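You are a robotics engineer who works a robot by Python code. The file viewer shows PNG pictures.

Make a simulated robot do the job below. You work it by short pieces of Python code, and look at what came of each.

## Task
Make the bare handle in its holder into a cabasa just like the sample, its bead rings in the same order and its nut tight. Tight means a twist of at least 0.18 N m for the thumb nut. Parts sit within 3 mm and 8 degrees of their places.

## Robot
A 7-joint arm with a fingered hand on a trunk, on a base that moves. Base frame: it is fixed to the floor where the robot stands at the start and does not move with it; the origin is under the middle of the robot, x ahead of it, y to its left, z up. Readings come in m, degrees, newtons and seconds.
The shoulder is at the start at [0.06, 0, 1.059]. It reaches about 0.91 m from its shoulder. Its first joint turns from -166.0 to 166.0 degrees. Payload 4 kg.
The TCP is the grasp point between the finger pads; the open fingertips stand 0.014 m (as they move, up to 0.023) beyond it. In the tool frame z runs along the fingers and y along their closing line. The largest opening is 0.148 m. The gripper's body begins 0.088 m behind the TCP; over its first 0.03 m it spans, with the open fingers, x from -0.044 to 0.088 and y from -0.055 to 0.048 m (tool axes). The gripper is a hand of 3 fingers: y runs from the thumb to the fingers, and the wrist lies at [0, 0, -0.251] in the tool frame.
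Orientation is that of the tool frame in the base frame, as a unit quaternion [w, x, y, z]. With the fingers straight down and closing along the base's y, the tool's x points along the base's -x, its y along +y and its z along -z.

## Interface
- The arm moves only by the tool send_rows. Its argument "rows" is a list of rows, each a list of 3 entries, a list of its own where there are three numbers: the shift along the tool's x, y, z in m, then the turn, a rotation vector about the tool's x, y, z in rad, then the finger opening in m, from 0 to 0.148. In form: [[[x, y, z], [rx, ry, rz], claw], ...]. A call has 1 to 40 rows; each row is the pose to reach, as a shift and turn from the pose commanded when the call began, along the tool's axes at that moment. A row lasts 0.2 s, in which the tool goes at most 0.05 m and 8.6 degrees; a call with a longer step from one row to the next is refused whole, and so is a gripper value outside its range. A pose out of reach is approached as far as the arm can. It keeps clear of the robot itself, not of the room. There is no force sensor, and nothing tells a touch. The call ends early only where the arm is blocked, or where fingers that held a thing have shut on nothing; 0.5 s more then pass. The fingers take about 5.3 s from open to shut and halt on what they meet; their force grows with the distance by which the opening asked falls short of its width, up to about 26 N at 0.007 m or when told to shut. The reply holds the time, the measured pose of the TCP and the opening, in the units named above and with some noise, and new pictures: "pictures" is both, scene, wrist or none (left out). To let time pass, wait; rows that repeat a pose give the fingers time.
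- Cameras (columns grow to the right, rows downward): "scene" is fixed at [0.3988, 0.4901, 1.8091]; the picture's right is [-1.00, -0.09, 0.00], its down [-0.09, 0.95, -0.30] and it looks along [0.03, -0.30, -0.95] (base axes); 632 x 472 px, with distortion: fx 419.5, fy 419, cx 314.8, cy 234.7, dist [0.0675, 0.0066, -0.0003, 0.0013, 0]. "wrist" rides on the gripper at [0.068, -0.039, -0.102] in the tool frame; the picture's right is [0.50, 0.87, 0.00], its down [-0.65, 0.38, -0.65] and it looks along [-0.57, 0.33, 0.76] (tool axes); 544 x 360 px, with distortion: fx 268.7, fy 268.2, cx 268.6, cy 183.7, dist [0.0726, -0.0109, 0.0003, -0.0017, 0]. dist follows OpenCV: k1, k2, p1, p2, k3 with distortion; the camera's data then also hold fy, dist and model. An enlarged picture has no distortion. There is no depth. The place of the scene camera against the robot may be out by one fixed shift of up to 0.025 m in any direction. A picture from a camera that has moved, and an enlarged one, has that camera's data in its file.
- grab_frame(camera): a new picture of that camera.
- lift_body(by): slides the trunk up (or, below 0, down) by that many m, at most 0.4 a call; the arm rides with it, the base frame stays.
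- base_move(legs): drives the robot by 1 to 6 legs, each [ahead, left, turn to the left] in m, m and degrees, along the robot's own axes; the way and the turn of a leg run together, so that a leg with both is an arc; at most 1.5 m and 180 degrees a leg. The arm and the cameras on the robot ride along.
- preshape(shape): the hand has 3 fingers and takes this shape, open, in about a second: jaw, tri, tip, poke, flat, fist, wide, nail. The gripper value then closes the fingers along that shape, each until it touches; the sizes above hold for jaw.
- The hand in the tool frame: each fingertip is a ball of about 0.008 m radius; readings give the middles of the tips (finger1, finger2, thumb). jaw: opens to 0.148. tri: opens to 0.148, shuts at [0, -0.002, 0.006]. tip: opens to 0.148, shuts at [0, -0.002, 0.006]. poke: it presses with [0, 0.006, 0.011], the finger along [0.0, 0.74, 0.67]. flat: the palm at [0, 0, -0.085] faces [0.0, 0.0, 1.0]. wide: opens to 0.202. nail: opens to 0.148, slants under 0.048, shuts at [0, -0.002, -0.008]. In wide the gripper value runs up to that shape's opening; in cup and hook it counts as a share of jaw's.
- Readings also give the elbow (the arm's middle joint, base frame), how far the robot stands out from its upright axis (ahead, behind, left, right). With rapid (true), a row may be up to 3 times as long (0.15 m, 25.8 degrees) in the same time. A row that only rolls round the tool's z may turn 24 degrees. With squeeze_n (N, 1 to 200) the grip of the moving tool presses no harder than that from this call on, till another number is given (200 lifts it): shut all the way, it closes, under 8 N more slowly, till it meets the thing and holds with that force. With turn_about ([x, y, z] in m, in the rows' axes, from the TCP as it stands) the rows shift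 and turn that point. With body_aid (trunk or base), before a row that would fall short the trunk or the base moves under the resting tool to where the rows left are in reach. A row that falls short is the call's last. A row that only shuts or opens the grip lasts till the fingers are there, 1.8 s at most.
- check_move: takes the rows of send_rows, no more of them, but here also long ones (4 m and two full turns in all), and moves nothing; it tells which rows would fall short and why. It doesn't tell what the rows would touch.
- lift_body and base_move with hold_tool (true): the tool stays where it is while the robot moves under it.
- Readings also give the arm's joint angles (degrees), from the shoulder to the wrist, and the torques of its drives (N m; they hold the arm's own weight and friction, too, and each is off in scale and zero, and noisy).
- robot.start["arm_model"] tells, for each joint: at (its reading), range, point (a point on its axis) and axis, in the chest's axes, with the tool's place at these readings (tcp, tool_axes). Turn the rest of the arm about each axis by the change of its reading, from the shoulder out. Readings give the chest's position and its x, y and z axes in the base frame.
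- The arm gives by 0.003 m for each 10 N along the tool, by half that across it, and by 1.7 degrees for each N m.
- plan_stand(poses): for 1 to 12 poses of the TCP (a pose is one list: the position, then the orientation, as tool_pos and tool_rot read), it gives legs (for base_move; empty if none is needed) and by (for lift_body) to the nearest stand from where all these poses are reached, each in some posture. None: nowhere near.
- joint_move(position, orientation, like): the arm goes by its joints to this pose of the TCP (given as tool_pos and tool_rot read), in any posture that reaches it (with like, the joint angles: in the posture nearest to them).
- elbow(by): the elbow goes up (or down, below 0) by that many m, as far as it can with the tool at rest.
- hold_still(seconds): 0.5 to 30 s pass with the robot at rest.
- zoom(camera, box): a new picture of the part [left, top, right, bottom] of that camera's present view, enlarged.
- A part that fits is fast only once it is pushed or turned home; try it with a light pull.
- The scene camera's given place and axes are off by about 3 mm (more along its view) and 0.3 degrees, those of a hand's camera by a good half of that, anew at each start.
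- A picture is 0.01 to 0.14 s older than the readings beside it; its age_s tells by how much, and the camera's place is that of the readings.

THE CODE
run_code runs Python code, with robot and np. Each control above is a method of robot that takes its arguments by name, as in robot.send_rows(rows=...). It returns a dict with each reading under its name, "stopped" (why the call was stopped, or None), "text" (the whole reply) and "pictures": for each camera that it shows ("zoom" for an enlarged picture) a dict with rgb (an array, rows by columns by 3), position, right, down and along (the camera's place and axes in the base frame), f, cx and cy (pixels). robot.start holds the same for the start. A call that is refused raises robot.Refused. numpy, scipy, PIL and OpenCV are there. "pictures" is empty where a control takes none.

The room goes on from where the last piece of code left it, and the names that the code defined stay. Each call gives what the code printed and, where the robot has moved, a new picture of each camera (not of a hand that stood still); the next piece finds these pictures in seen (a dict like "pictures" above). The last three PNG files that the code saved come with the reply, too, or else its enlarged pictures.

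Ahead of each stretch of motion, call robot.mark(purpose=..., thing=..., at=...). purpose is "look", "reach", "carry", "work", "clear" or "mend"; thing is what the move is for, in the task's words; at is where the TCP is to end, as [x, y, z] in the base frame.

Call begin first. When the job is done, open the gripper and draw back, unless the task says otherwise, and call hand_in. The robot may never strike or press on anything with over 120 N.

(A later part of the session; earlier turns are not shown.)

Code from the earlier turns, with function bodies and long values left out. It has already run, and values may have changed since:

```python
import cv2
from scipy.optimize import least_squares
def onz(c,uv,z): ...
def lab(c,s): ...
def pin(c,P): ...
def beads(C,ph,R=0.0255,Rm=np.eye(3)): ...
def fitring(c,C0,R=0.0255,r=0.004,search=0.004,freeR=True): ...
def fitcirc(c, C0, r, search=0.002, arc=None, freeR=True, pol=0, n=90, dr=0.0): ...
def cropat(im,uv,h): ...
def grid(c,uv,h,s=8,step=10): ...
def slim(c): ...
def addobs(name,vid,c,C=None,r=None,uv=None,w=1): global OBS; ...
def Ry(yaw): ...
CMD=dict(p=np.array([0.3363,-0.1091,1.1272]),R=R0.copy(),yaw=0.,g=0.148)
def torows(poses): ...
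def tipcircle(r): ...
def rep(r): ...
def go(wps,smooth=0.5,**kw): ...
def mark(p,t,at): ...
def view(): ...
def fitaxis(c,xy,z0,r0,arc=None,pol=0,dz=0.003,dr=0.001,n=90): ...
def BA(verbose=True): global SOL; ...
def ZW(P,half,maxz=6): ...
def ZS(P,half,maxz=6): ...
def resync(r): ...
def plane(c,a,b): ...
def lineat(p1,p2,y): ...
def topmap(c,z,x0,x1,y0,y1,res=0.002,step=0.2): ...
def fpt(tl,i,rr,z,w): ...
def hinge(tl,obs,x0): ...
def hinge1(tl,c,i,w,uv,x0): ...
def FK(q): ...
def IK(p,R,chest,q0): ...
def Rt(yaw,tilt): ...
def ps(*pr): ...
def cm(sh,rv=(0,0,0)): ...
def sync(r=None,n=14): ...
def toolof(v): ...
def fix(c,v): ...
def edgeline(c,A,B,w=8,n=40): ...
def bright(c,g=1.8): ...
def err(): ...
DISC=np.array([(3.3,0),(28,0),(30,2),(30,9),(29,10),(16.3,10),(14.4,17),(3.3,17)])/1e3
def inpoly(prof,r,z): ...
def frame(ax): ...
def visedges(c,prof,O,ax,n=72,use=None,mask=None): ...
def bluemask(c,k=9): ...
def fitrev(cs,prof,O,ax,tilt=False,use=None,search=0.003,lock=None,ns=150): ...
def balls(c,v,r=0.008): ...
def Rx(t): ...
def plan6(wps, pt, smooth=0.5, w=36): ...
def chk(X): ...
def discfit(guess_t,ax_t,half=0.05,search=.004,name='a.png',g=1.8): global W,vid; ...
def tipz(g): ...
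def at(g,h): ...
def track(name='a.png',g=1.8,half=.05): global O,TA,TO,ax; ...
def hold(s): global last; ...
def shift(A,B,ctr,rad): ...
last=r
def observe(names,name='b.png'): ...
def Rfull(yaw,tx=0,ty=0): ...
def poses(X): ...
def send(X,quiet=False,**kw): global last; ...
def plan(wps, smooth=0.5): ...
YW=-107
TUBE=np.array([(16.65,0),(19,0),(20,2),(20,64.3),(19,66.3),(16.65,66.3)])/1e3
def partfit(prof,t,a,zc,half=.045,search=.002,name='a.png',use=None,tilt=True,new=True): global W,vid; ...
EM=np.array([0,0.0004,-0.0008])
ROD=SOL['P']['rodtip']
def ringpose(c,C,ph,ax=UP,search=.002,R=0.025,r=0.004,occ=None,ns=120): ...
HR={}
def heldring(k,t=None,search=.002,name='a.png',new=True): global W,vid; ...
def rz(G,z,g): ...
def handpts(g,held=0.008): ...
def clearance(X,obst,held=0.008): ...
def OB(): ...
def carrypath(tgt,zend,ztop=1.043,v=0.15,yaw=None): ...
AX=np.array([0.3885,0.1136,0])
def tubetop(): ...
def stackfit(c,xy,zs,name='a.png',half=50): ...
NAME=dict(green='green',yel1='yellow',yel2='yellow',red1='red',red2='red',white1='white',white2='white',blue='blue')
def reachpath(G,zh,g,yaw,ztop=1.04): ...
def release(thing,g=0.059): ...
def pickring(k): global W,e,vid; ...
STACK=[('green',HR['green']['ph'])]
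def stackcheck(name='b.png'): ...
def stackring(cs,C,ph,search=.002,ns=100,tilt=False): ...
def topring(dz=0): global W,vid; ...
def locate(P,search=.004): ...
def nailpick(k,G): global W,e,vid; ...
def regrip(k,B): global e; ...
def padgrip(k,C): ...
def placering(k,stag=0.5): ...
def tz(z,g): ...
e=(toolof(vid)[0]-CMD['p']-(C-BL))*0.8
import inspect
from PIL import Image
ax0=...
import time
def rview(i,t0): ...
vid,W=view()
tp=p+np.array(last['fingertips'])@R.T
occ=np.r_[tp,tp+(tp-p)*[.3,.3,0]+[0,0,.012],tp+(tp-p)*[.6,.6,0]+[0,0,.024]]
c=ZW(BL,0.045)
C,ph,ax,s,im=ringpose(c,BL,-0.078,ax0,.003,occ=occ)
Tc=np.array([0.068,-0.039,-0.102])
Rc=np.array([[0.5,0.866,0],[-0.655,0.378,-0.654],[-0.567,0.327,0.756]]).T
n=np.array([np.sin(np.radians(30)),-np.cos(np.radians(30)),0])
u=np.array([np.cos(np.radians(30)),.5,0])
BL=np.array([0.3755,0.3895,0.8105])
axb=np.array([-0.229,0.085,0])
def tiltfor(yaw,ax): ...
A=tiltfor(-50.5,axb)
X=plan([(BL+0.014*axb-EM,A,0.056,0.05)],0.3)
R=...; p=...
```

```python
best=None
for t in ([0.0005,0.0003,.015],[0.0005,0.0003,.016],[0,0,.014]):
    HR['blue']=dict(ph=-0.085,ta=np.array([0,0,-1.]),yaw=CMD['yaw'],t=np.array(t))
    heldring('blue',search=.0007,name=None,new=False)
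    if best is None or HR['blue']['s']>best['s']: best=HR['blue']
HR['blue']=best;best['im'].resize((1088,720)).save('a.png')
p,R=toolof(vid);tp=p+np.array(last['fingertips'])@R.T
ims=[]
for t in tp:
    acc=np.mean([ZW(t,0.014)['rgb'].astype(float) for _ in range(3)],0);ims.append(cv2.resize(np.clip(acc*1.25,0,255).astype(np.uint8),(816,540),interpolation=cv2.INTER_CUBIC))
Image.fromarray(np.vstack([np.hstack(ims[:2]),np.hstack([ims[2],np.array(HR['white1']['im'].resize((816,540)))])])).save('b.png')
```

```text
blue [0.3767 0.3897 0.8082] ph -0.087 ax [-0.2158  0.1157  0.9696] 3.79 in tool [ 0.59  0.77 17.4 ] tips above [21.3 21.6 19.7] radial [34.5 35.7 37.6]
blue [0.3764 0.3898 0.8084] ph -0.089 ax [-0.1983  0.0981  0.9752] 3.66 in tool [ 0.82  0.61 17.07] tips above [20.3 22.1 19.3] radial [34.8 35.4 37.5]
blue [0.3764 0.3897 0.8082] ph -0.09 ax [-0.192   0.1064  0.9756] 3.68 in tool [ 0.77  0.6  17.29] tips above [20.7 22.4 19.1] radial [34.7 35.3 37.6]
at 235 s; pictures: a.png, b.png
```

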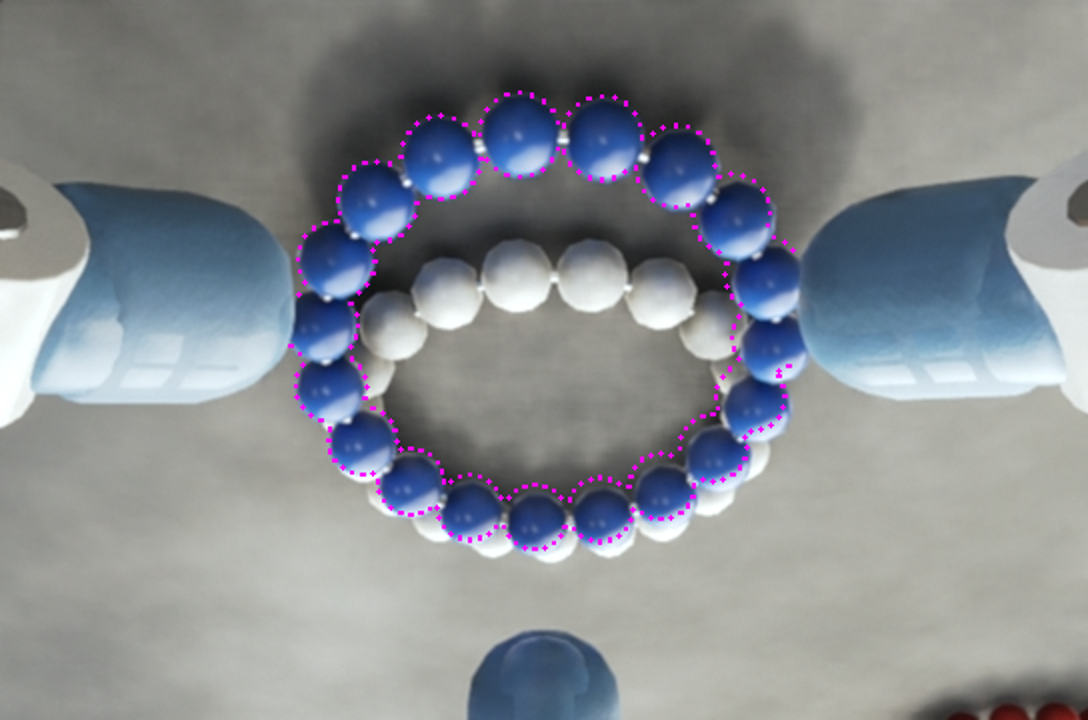

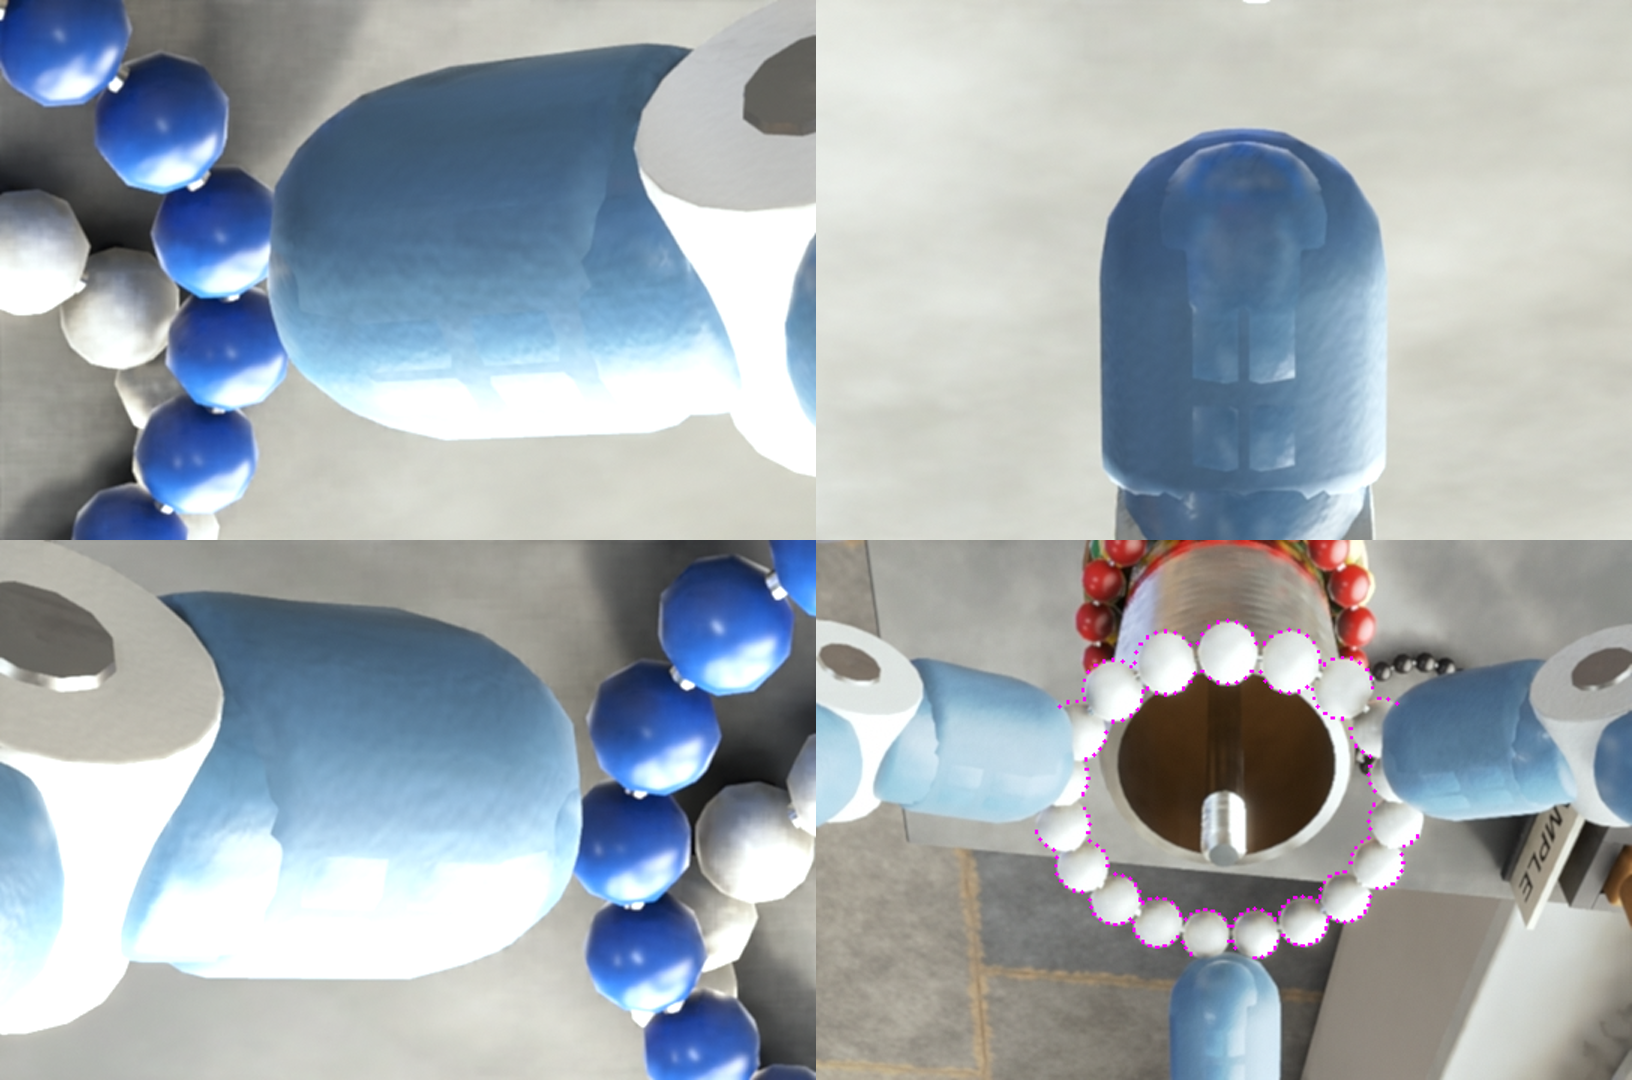

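```python
p,R=toolof(vid);c=ZW(p+R@np.array([0.0005,0.0003,.015]),0.04);sc_=c['rgb'].shape[1]/1088;print(c['rgb'].shape)
uv=np.array([(520,137),(604,139),(678,168),(738,217),(767,282),(775,348),(757,408),(719,457),(666,493),(603,516),(537,521),(471,512),(412,485),(362,444),(331,390),(324,328),(336,263),(377,203),(441,158)],float)*[sc_,c['rgb'].shape[0]/720]-0.25
def geo(x): return beads(x[:3],x[3],0.025,cv2.Rodrigues(np.array([-x[5],x[4],0]))[0])
x0=np.r_[BL,-0.085,axb[:2]];idx=np.argmin(np.linalg.norm(pin(c,geo(np.r_[HR['blue']['C'],-0.085,axb[:2]]))[None]-uv[:,None],axis=2),1);print(idx)
m=least_squares(lambda x:(pin(c,geo(x))[idx]-uv).ravel(),x0,x_scale=[1e-3]*3+[.04]*3);print(m.x,np.std(m.fun),'in tool',R.T@(m.x[:3]-p)*1e3)
```

```text
(358, 544, 3)
[ 9  8  7  6  5  4  3  2  1  0 18 17 16 15 14 13 12 11 10]
[ 0.3756  0.3903  0.8099 -0.0783 -0.2296  0.0866] 0.6724280266132496 in tool [ 1.343   0.5219 15.3729]
at 235 s; pictures: 753_zoom.png
```

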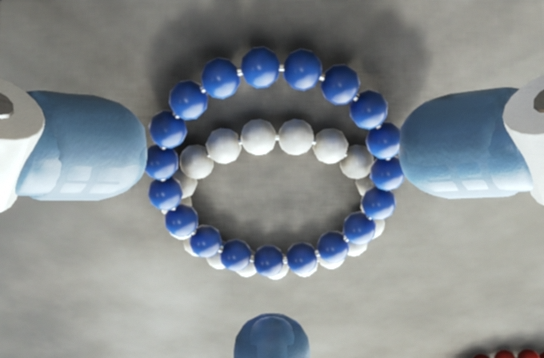

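```python
p0=CMD['p'].copy();Rh=CMD['R'].copy()
def ar(z,g,lat=(0.0006,0.0003)): return np.r_[p0+Rh@np.r_[lat,z],A[0],g,A[1:]]
send([ar(.004,.056),ar(.009,.056),ar(.0125,.056),ar(.0138,.056),ar(.0138,0),ar(.0138,0)],squeeze_n=18)
HR['blue']=dict(ph=-0.078,ta=np.array([0,0,-1.]),yaw=CMD['yaw'],t=np.array([0,0,.002]))
heldring('blue',search=.002)
```

```text
t 237.8 stop None pos [0.3763, 0.3907, 0.8124] err mm [1.  0.9 1. ] rot [ 0.18 -0.    0.08] g 0.0501
  tips [[0.0271, 0.0153, -0.0072], [-0.0281, 0.0157, -0.0064], [0.0001, -0.032, -0.0061]] c [-0.6 -0.2] d 47.5
  q [-28.0, 53.0, 43.9, 95.7, -61.5, 56.8, 60.9] tau [-0.11, -15.22, 4.92, -3.63, -0.12, -0.01, 0.01] chest [-0.0021, -0.0133, 1.0584]
blue [0.3779 0.3905 0.81  ] ph -0.107 ax [-0.2457  0.0832  0.9658] 4.04 in tool [-0.48  0.64  2.65] tips above [10.1  8.5  9.1] radial [31.2 31.6 32.5]
at 238 s; pictures: scene, wrist, a.png
```

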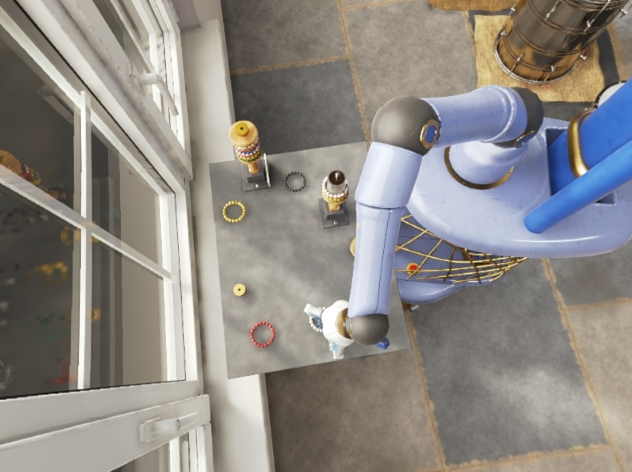

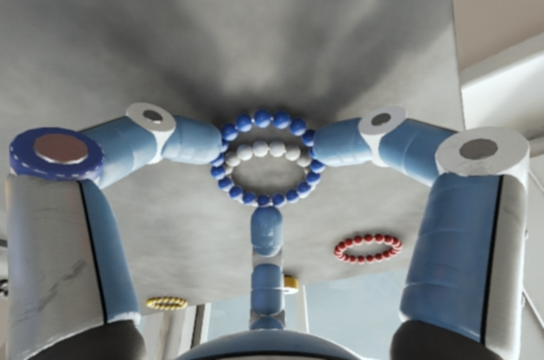

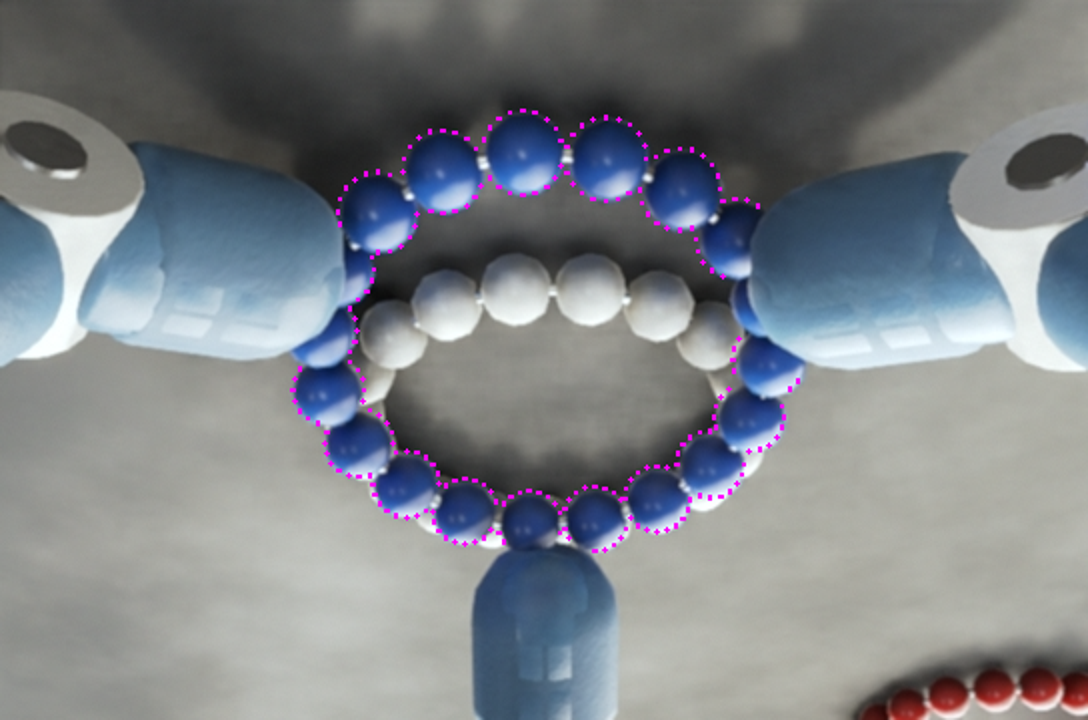

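```python
send([ar(.0115,0),ar(.007,0),ar(.002,0)])
heldring('blue',search=.002)
```

```text
t 238.9 stop None pos [0.3725, 0.3926, 0.8236] err mm [-0.1  1.8  0.8] rot [ 0.18 -0.    0.08] g 0.05
  tips [[0.0271, 0.0153, -0.0072], [-0.0281, 0.0157, -0.0064], [0.0001, -0.032, -0.0061]] c [-0.6 -0.2] d 47.5
  q [-28.1, 51.8, 44.6, 95.9, -60.4, 57.7, 60.6] tau [-0.12, -15.71, 4.76, -4.55, -0.3, 0.16, 0.02] chest [-0.0021, -0.0132, 1.0584]
blue [0.3738 0.3923 0.8213] ph -0.114 ax [-0.2508  0.088   0.964 ] 5.13 in tool [-0.42  0.73  2.3 ] tips above [9.9 7.9 8.8] radial [31.  31.7 32.6]
at 239 s; pictures: scene, wrist, a.png
```

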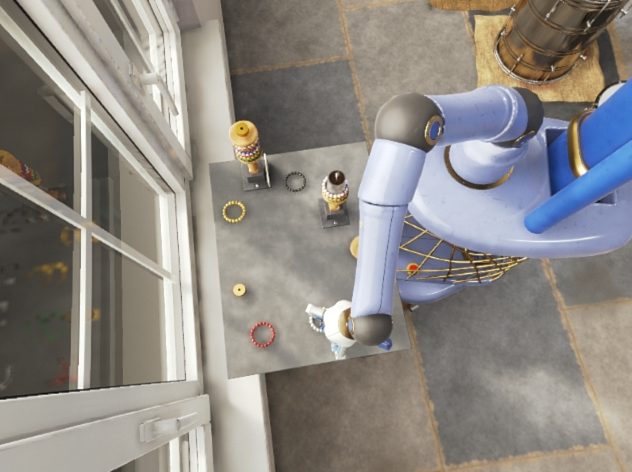

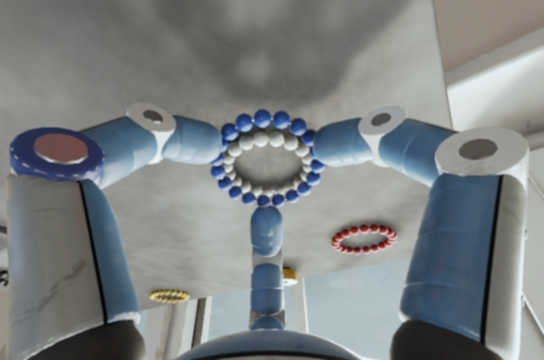

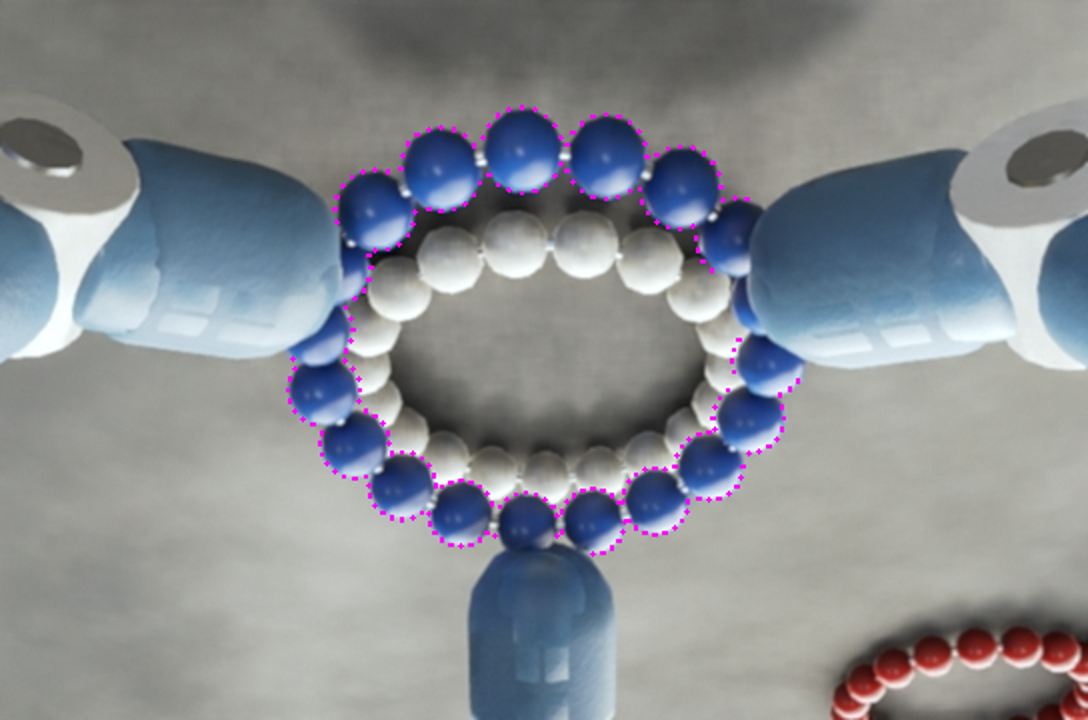

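```python
CMD['g']=0.0
placering('blue')
c,C,im=topring();im.resize((1088,720)).save('a.png')
```

```text
-113.0 ['every row is in reach'] {'rod': np.float64(14.6), 'head': np.float64(5.3), 'sample': np.float64(154.0), 'rings': np.float64(38.7)}
blue [0.3906 0.1138 1.0056] ph -1.198 ax [0.0098 0.0253 0.9996] 4.76 in tool [0.22 1.06 2.21] tips above [10.1  7.8  8.3] radial [31.1 32.1 33.1]
tube top [0.3892 0.1125 0.9968] 0.01687 4.73
offset [-1.3824 -1.3546 -8.7737]
t 245.3 stop None pos [0.3887, 0.1132, 0.9698] err mm [ 1.2  0.1 -1.6] rot [ 0.1   0.06 -0.04] g 0.0503
  tips [[0.0277, 0.0161, -0.0072], [-0.0281, 0.0157, -0.0064], [0.0001, -0.032, -0.0061]] c [-0.1  0.1] d 48.2
  q [29.9, 11.0, 55.5, 120.9, -11.3, 53.4, 55.0] tau [-0.2, -6.45, 1.54, -5.55, -0.09, -0.13, 0.06] chest [-0.0012, -0.0131, 1.0594]
top ring [0.3898 0.1127 0.9671] -1.195 3.66 nominal z 0.9665 in tool [0.08 1.17 2.82]
at 245 s; pictures: scene, wrist, b.png, a.png
```

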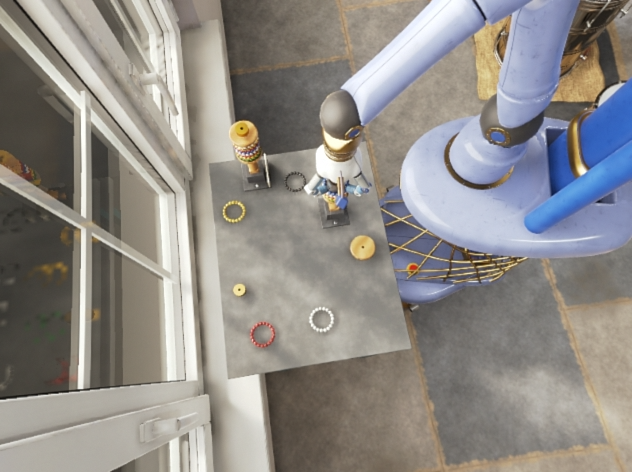

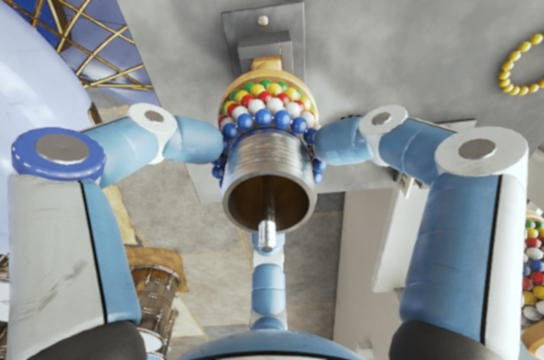

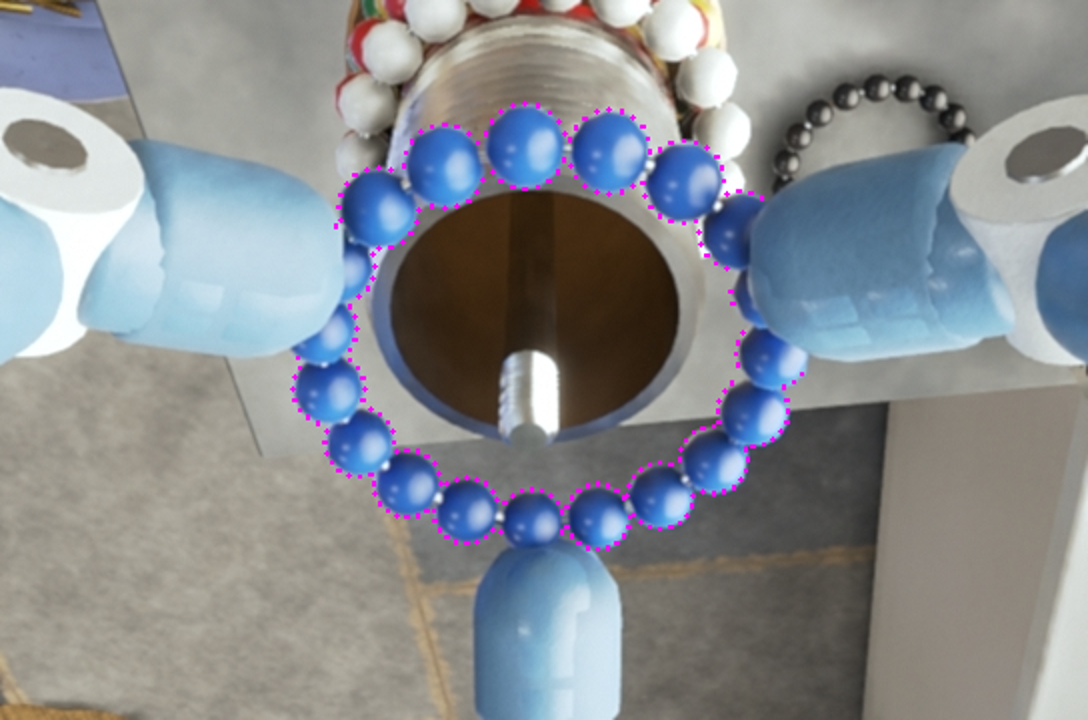

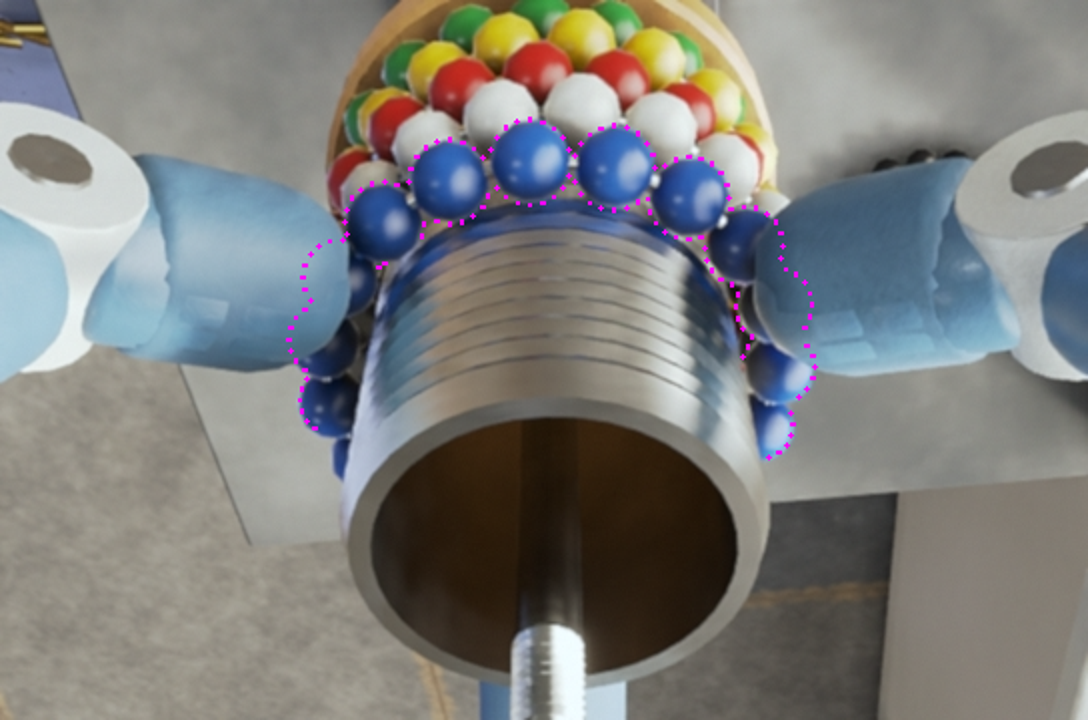

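```python
def pickring2(k,G=None):
    global vid,W,e
    G=SOL['P'][k] if G is None else G;mark('reach',NAME[k]+' bead ring',[G[0],G[1],0.806])
    X=reachpath(G,0.820,CMD['g'],YW);X[5:,4]=0.055;cl=clearance(X[3:],dict(OB(),head=(ROD[:2],.026,.997)),held=-.02);ck=chk(X);print(ck,cl)
    assert ck==['every row is in reach'] and cl['sample']>15
    r=send(X,quiet=True);print('elbow',r['elbow'],'err',np.round(err()*1e3,1),'w',r['grip_width'])
    vid,W=view();c=ZW(G,0.04);C,ph,R,s=fitring(c,G,R=0.025,search=0.003);print(k,'seen',np.round((C-G)*1e3,1),round(ph,3),round(R,5),round(s,2))
    assert np.linalg.norm(C-G)<0.004
    e=(toolof(vid)[0]-CMD['p']+EM)/2;HR[k]=dict(ph=ph,ta=np.array([0,0,-1.]),yaw=CMD['yaw'],G=C)
    send([rz(C,*x) for x in ((.016,.055),(.011,.055),(.0072,.055),(.0056,.055),(.0056,0),(.0056,0))],squeeze_n=18)
    heldring(k,[0,0,.0015],search=.002,name=None)
    mark('carry',NAME[k]+' bead ring',[AX[0],AX[1],0.9395+0.008*len(STACK)])
    send([rz(C,z,0) for z in (.008,.0125,.018)]);heldring(k,search=.002)
release('blue bead ring')
pickring2('red2')
o=stackcheck()
```

```text
['every row is in reach'] {'rod': np.float64(18.5), 'head': np.float64(26.6), 'sample': np.float64(146.5)}
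elbow [0.3298, 0.1765, 1.1274] err [ 0.2 -0.2 -1.1] w 0.0545
red2 seen [-0.3 -0.4  0. ] 0.041 0.02498 4.48
t 252.8 stop None pos [0.5306, 0.428, 0.8077] err mm [ 1.6 -0.4  1.2] rot [ 0.02  0.16 -0.15] g 0.05
  tips [[0.0288, 0.0151, -0.0071], [-0.0272, 0.0161, -0.0075], [-0.0001, -0.033, -0.0053]] c [ 0.5 -0.6] d 48.7
  q [-31.3, 74.9, 38.3, 39.0, -38.3, 74.2, 72.4] tau [-0.1, -19.02, 3.37, -4.67, -0.11, 0.01, -0.01] chest [-0.0017, -0.0137, 1.0587]
red2 [0.5305 0.4295 0.8051] ph 0.114 ax [-0.0345  0.009   0.9994] 4.43 in tool [ 1.3  -0.29  2.35] tips above [8.8 9.2 8.9] radial [31.7 33.1 32.4]
t 253.8 stop None pos [0.5302, 0.4273, 0.8198] err mm [ 1.2 -1.1  0.9] rot [-0.07  0.09 -0.15] g 0.0501
  tips [[0.0288, 0.0151, -0.0071], [-0.0272, 0.0161, -0.0075], [-0.0001, -0.033, -0.0053]] c [ 0.5 -0.6] d 48.7
  q [-31.1, 73.6, 38.3, 39.3, -37.9, 75.0, 72.4] tau [-0.24, -20.89, 3.68, -5.36, 0.01, 0.0, 0.01] chest [-0.0015, -0.0135, 1.0586]
red2 [0.5304 0.4283 0.8169] ph 0.107 ax [-0.0472  0.0118  0.9988] 4.71 in tool [ 0.92 -0.16  2.8 ] tips above [9.  9.6 9.7] radial [32.  32.7 32.4]
[('g', 0.9295, 0.0, 0.0), ('y', 0.9375, 0.0, 0.0), ('r', 0.9455, 0.0, 0.0), ('w', 0.9535, 0.0, 0.0), ('b', 0.9708, 0.255, 0.01)]
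at 254 s; pictures: scene, wrist, a.png, b.png
```

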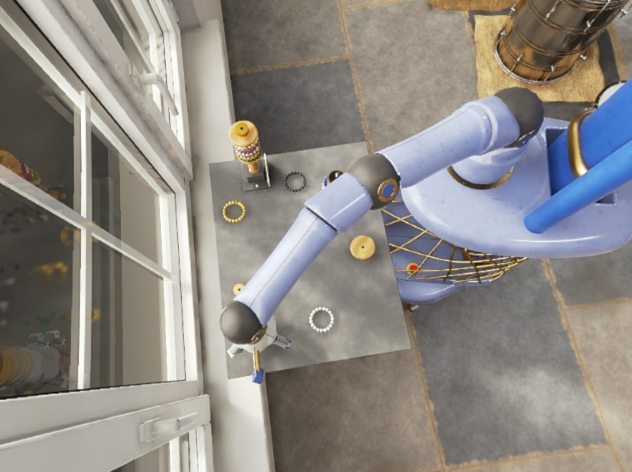

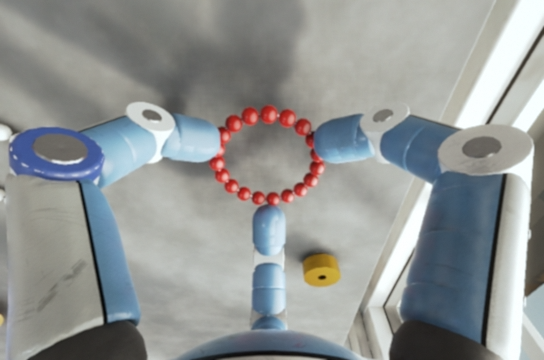

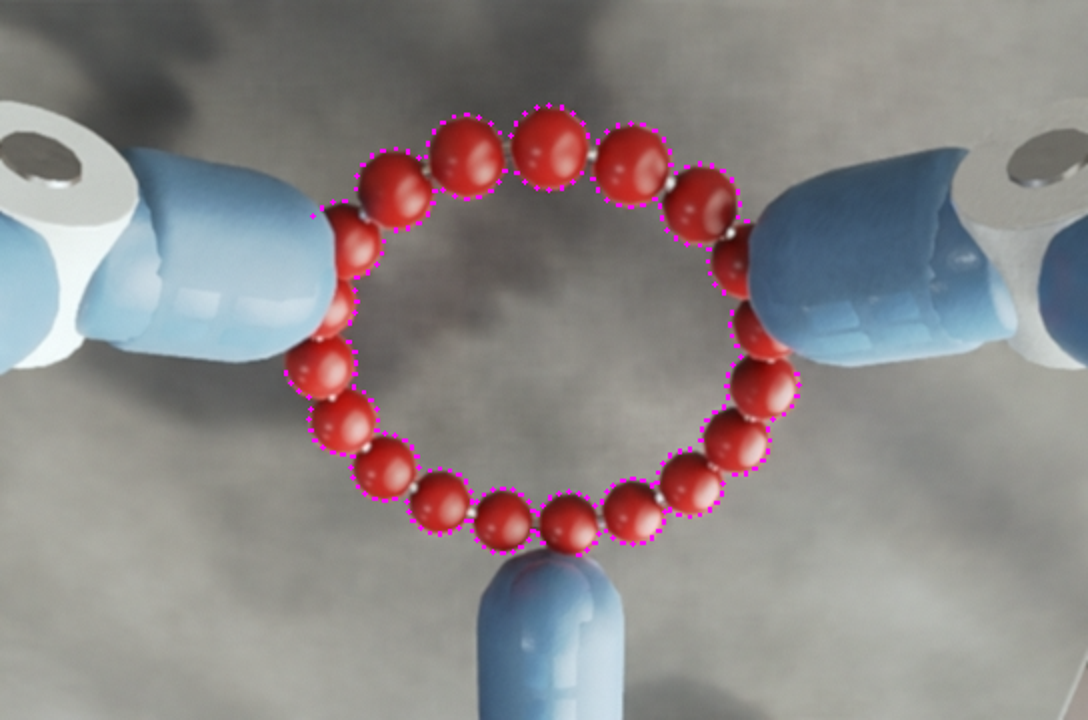

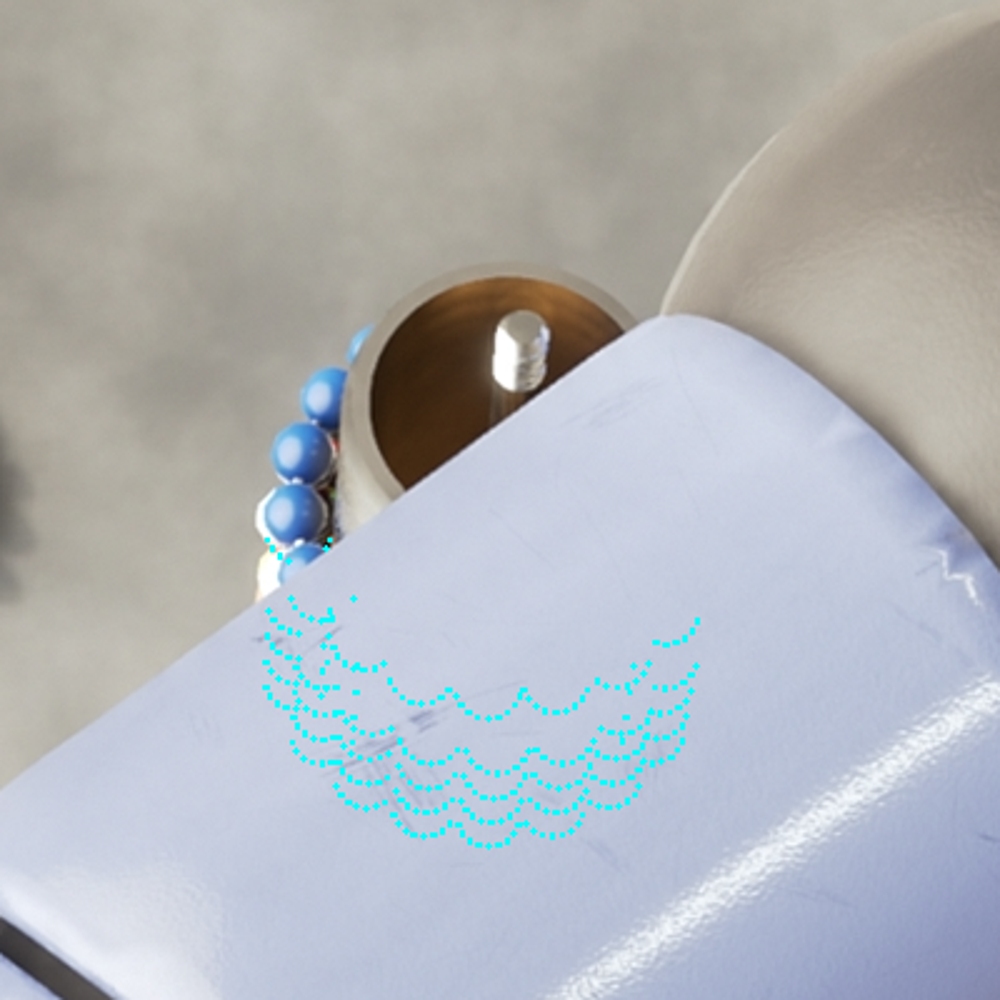

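```python
placering('red2')
c,C,im=topring();im.resize((1088,720)).save('a.png')
```

```text
-115.5 ['every row is in reach'] {'rod': np.float64(13.9), 'head': np.float64(4.7), 'sample': np.float64(149.4), 'rings': np.float64(30.7)}
time: 255.5
tool_pos: [0.5031, 0.3652, 0.8976]
tool_rot: [-0.002, 0.815, 0.579, 0.0]
grip_width: 0.0173
shape: nail
fingertips: [[0.0126, 0.0087, -0.0091], [-0.0133, 0.0073, -0.0095], [0.0004, -0.0174, -0.0089]]
joint angles: [-18.4, 54.9, 42.3, 67.7, -35.7, 69.8, 79.2]
joint torques: [-0.07, -18.48, 4.39, -5.31, 0.03, -0.04, -0.02]
elbow: [0.3261, 0.1024, 1.2348]
joints allow a turn about the tool's z of: [130.0, -260.0]
trunk travel left (down, up): [-0.494, 0.096]
robot x, y, heading: [0.0013, -0.013, 0.1]
stands out: [0.564, 0.293, 0.483, 0.282]
chest position: [-0.0013, -0.0133, 1.0588]
chest axes: [[1.0, 0.0015, -0.0003], [-0.0015, 1.0, -0.0005], [0.0003, 0.0005, 1.0]]
stopped in row 7: the held thing left the tool; the commanded pose is now the measured one
sync [0.5027 0.3644 0.8977] read [0.5031, 0.3652, 0.8976] yaw -109.33 z axis [ 0.0009  0.0045 -1.    ] rms 0.83
Traceback (most recent call last):
  File "code105", line 1, in <module>
    placering('red2')
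    ~~~~~~~~~^^^^^^^^
  File "code86", line 8, in placering
    send(X,quiet=True);t0=h['t'];C=heldring(k,name='b.png');assert np.linalg.norm(HR[k]['t']-t0)<0.0025 and HR[k]['s']>3.6
    ~~~~^^^^^^^^^^^^^^
  File "code55", line 14, in send
    print(r['text']);sync(r);raise RuntimeError('stopped: '+str(r['stopped']))
                             ^^^^^^^^^^^^^^^^^^^^^^^^^^^^^^^^^^^^^^^^^^^^^^^^^
RuntimeError: stopped: stopped in row 7: the held thing left the tool; the commanded pose is now the measured one
at 256 s; pictures: scene, wrist
```

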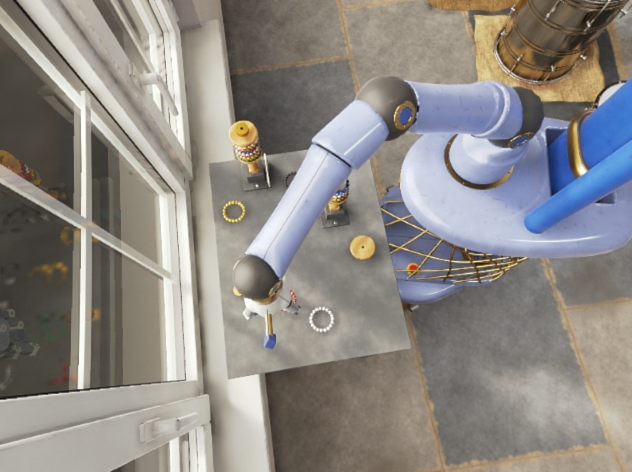

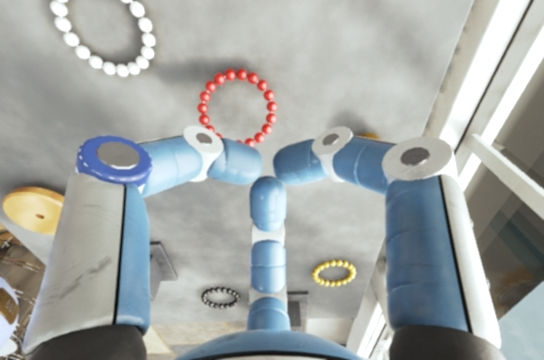

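```python
fr=[]
for i in range(3):
    time.sleep(0.6);r=robot.grab_frame(camera='wrist');fr.append(r['pictures']['wrist']['rgb']);print(r['text'][:60])
r=robot.grab_frame(camera='scene')
Image.fromarray(np.hstack(fr)).save('a.png');Image.fromarray(r['pictures']['scene']['rgb']).save('b.png')
```

```text
taken
taken
taken
at 257 s; pictures: a.png, b.png
```

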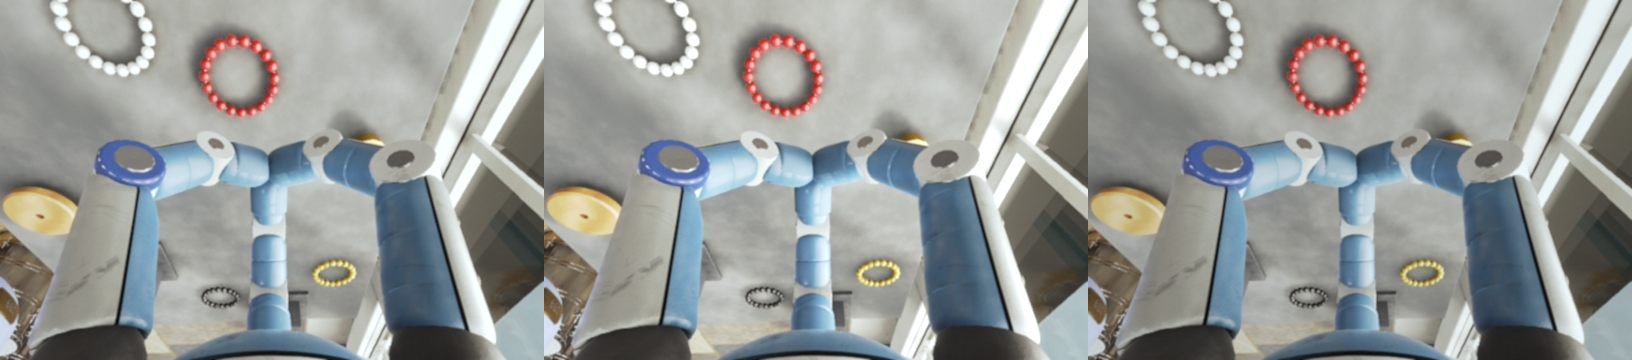

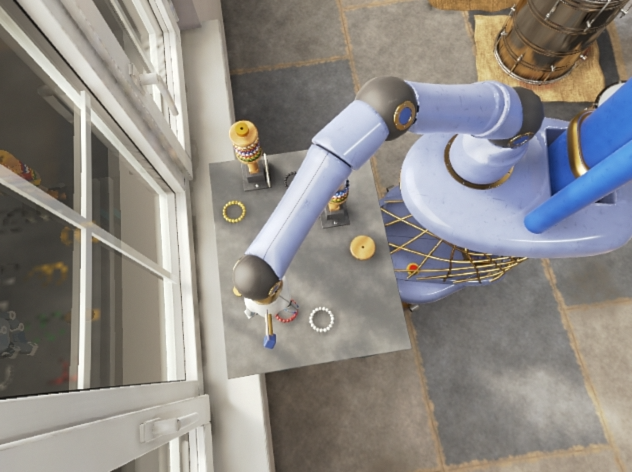

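```python
CMD['tilt']=CMD['ty']=0;sync();CMD['g']=0.0
vid,W=view()
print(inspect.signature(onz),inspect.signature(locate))
G=onz(fix(W,vid),np.array([239.,75.]),0.8045);print(G)
c=ZW(G,0.04);C,ph,R_,s=fitring(c,G,R=0.025,search=0.005);print(C,ph,R_,s);RED=C.copy()
assert s>3.8 and abs(R_-0.025)<0.0005
mark('mend','red bead ring',[C[0],C[1],0.804])
X=plan([(np.r_[C[:2],0.85]-EM,-130,0.035,0.1),(np.r_[C[:2],0.820]-EM,-130,0.054,0.1)],0.4);print(chk(X),len(X))
send(X,squeeze_n=26)
vid,W=view();c=ZW(RED,0.04);C,ph,R_,s=fitring(c,RED,R=0.025,search=0.003);print((C-RED)*1e3,ph,R_,s)
p,R=toolof(vid);print('in tool',R.T@(C-p)*1e3);Image.fromarray(c['rgb']).save('a.png')
```

```text
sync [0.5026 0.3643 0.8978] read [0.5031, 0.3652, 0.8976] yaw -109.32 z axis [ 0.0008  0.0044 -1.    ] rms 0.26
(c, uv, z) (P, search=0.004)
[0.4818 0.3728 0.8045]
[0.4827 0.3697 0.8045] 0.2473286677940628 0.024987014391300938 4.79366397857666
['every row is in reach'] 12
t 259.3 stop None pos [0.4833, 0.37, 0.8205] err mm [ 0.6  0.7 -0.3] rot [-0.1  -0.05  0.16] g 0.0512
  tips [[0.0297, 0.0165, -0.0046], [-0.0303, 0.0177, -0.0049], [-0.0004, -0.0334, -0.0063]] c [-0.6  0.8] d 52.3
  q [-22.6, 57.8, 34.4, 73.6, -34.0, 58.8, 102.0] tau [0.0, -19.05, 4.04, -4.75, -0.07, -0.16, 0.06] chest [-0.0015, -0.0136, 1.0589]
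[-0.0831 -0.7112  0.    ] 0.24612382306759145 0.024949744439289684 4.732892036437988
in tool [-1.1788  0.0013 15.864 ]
at 259 s; pictures: scene, wrist, a.png
```

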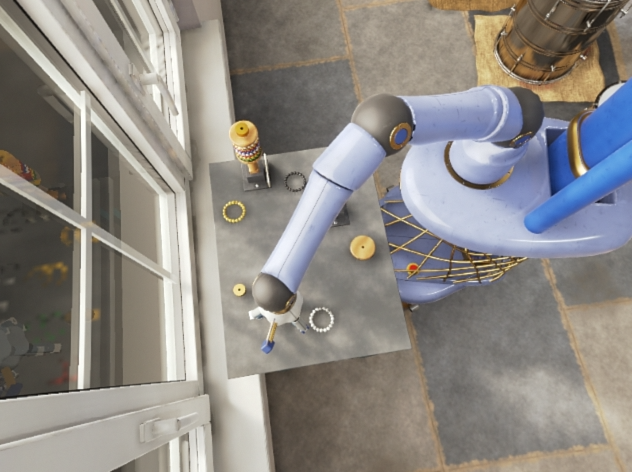

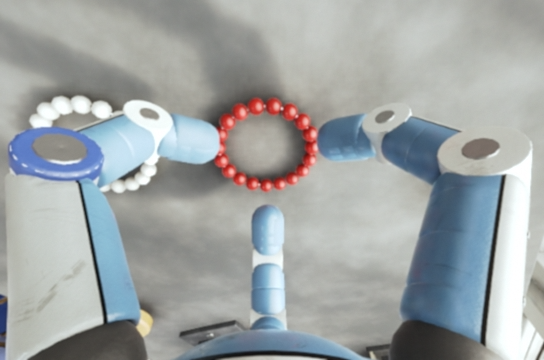

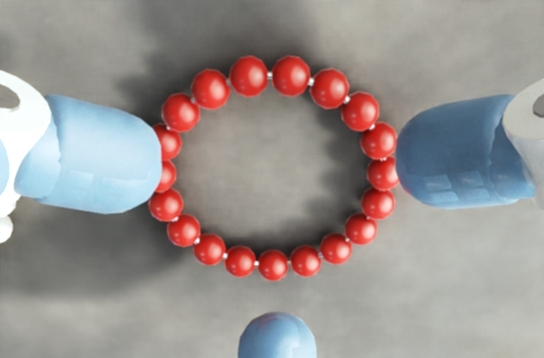

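```python
RED=(RED+C)/2;e=(toolof(vid)[0]-CMD['p']+EM)/2;HR['red2']=dict(ph=ph,ta=np.array([0,0,-1.]),yaw=CMD['yaw'],G=RED)
send([rz(RED,*x) for x in ((.016,.054),(.011,.054),(.007,.054),(.005,.054))])
heldring('red2',[0,0,.001],search=.002,name='b.png')
send([rz(RED,*x) for x in ((.0035,0),(.003,0),(.003,0),(.003,0))],squeeze_n=26)
heldring('red2',search=.002)
```

```text
t 260.4 stop None pos [0.4822, 0.3697, 0.806] err mm [-0.1  0.9  0.4] rot [0.   0.   0.05] g 0.0514
  tips [[0.0297, 0.0165, -0.0046], [-0.0303, 0.0177, -0.0049], [-0.0004, -0.0334, -0.0063]] c [-0.6  0.8] d 52.3
  q [-23.0, 59.1, 33.6, 73.8, -34.4, 57.3, 102.2] tau [0.32, -18.73, 3.69, -4.96, -0.1, -0.08, 0.02] chest [-0.0016, -0.0137, 1.0589]
red2 [0.4821 0.3697 0.8045] ph 0.251 ax [-0.0007  0.0009  1.    ] 4.73 in tool [-0.08 -0.2   1.43] tips above [6.  6.3 7.7] radial [34.1 35.1 33.2]
t 261.3 stop None pos [0.4831, 0.3696, 0.8044] err mm [0.8 0.8 0.8] rot [ 0.05 -0.1   0.05] g 0.0518
  tips [[0.028, 0.0165, -0.0066], [-0.0287, 0.0178, -0.0053], [-0.0002, -0.033, -0.0073]] c [-0.7  0.1] d 50.2
  q [-23.0, 59.1, 33.5, 73.8, -34.4, 57.1, 102.3] tau [-0.08, -17.26, 3.16, -4.24, -0.2, -0.21, 0.07] chest [-0.0017, -0.0137, 1.0589]
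red2 [0.4835 0.3694 0.8042] ph 0.259 ax [ 0.0001 -0.0015  1.    ] 4.58 in tool [0.13 0.4  0.55] tips above [7.2 5.8 7.8] radial [32.2 33.7 33.4]
at 261 s; pictures: scene, wrist, b.png, a.png
```

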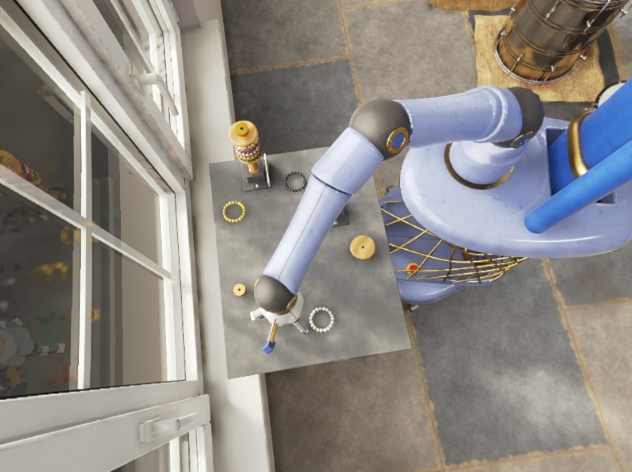

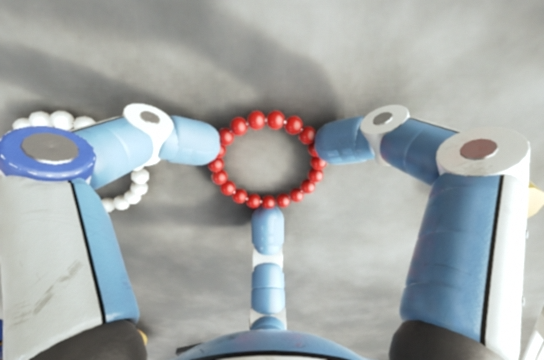

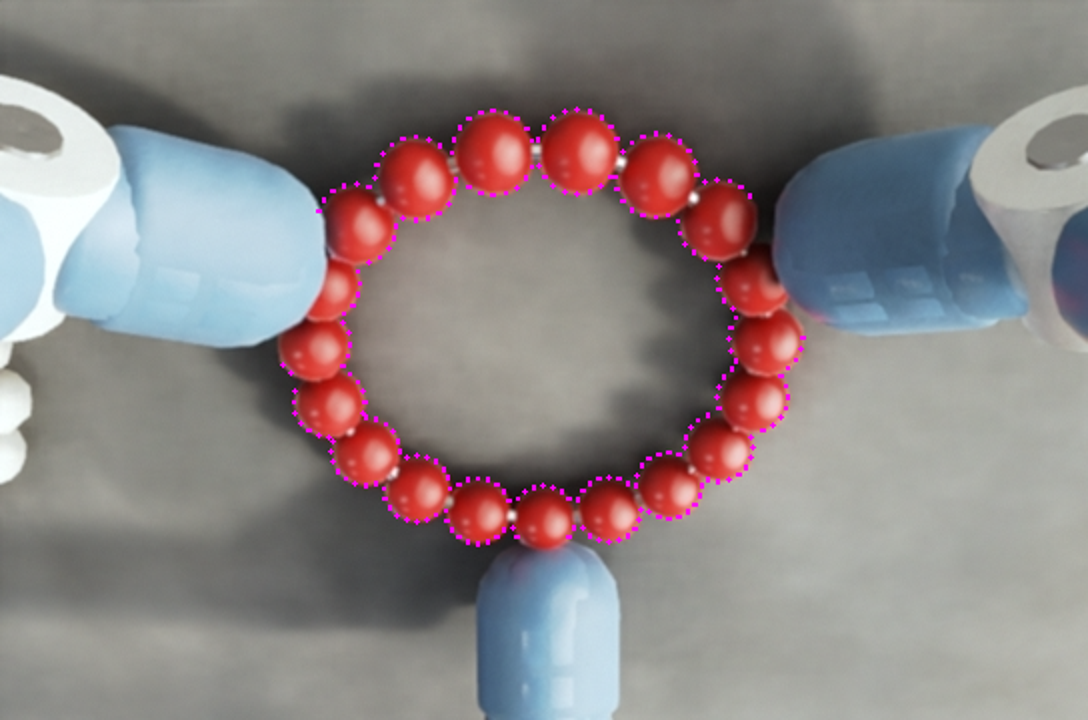

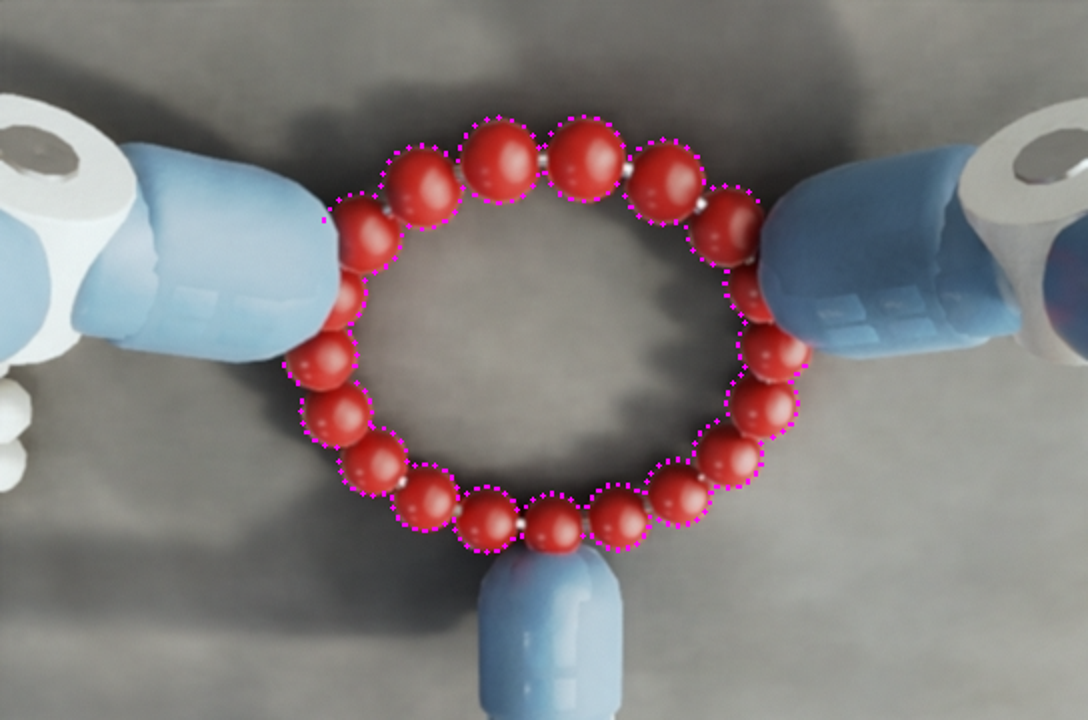

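```python
send([rz(RED,z,0) for z in (.0035,.005,.008,.012,.016)]);heldring('red2',search=.003)
```

```text
t 262.8 stop None pos [0.4828, 0.3695, 0.8155] err mm [ 0.5  0.7 -1.1] rot [0.   0.   0.05] g 0.0518
  tips [[0.029, 0.0159, -0.005], [-0.0277, 0.0155, -0.0051], [-0.0006, -0.0322, -0.0069]] c [0.8 0.1] d 48.7
  q [-22.0, 58.3, 35.3, 74.0, -35.3, 58.5, 102.8] tau [0.22, -18.03, 4.33, -5.41, -0.07, -0.03, 0.0] chest [-0.0025, -0.0145, 1.0587]
red2 [0.4846 0.3693 0.8129] ph 0.301 ax [ 0.0243 -0.022   0.9995] 4.75 in tool [0.85 1.58 2.67] tips above [8.1 8.3 8.4] radial [31.5 31.6 34.1]
at 263 s; pictures: scene, wrist, a.png
```

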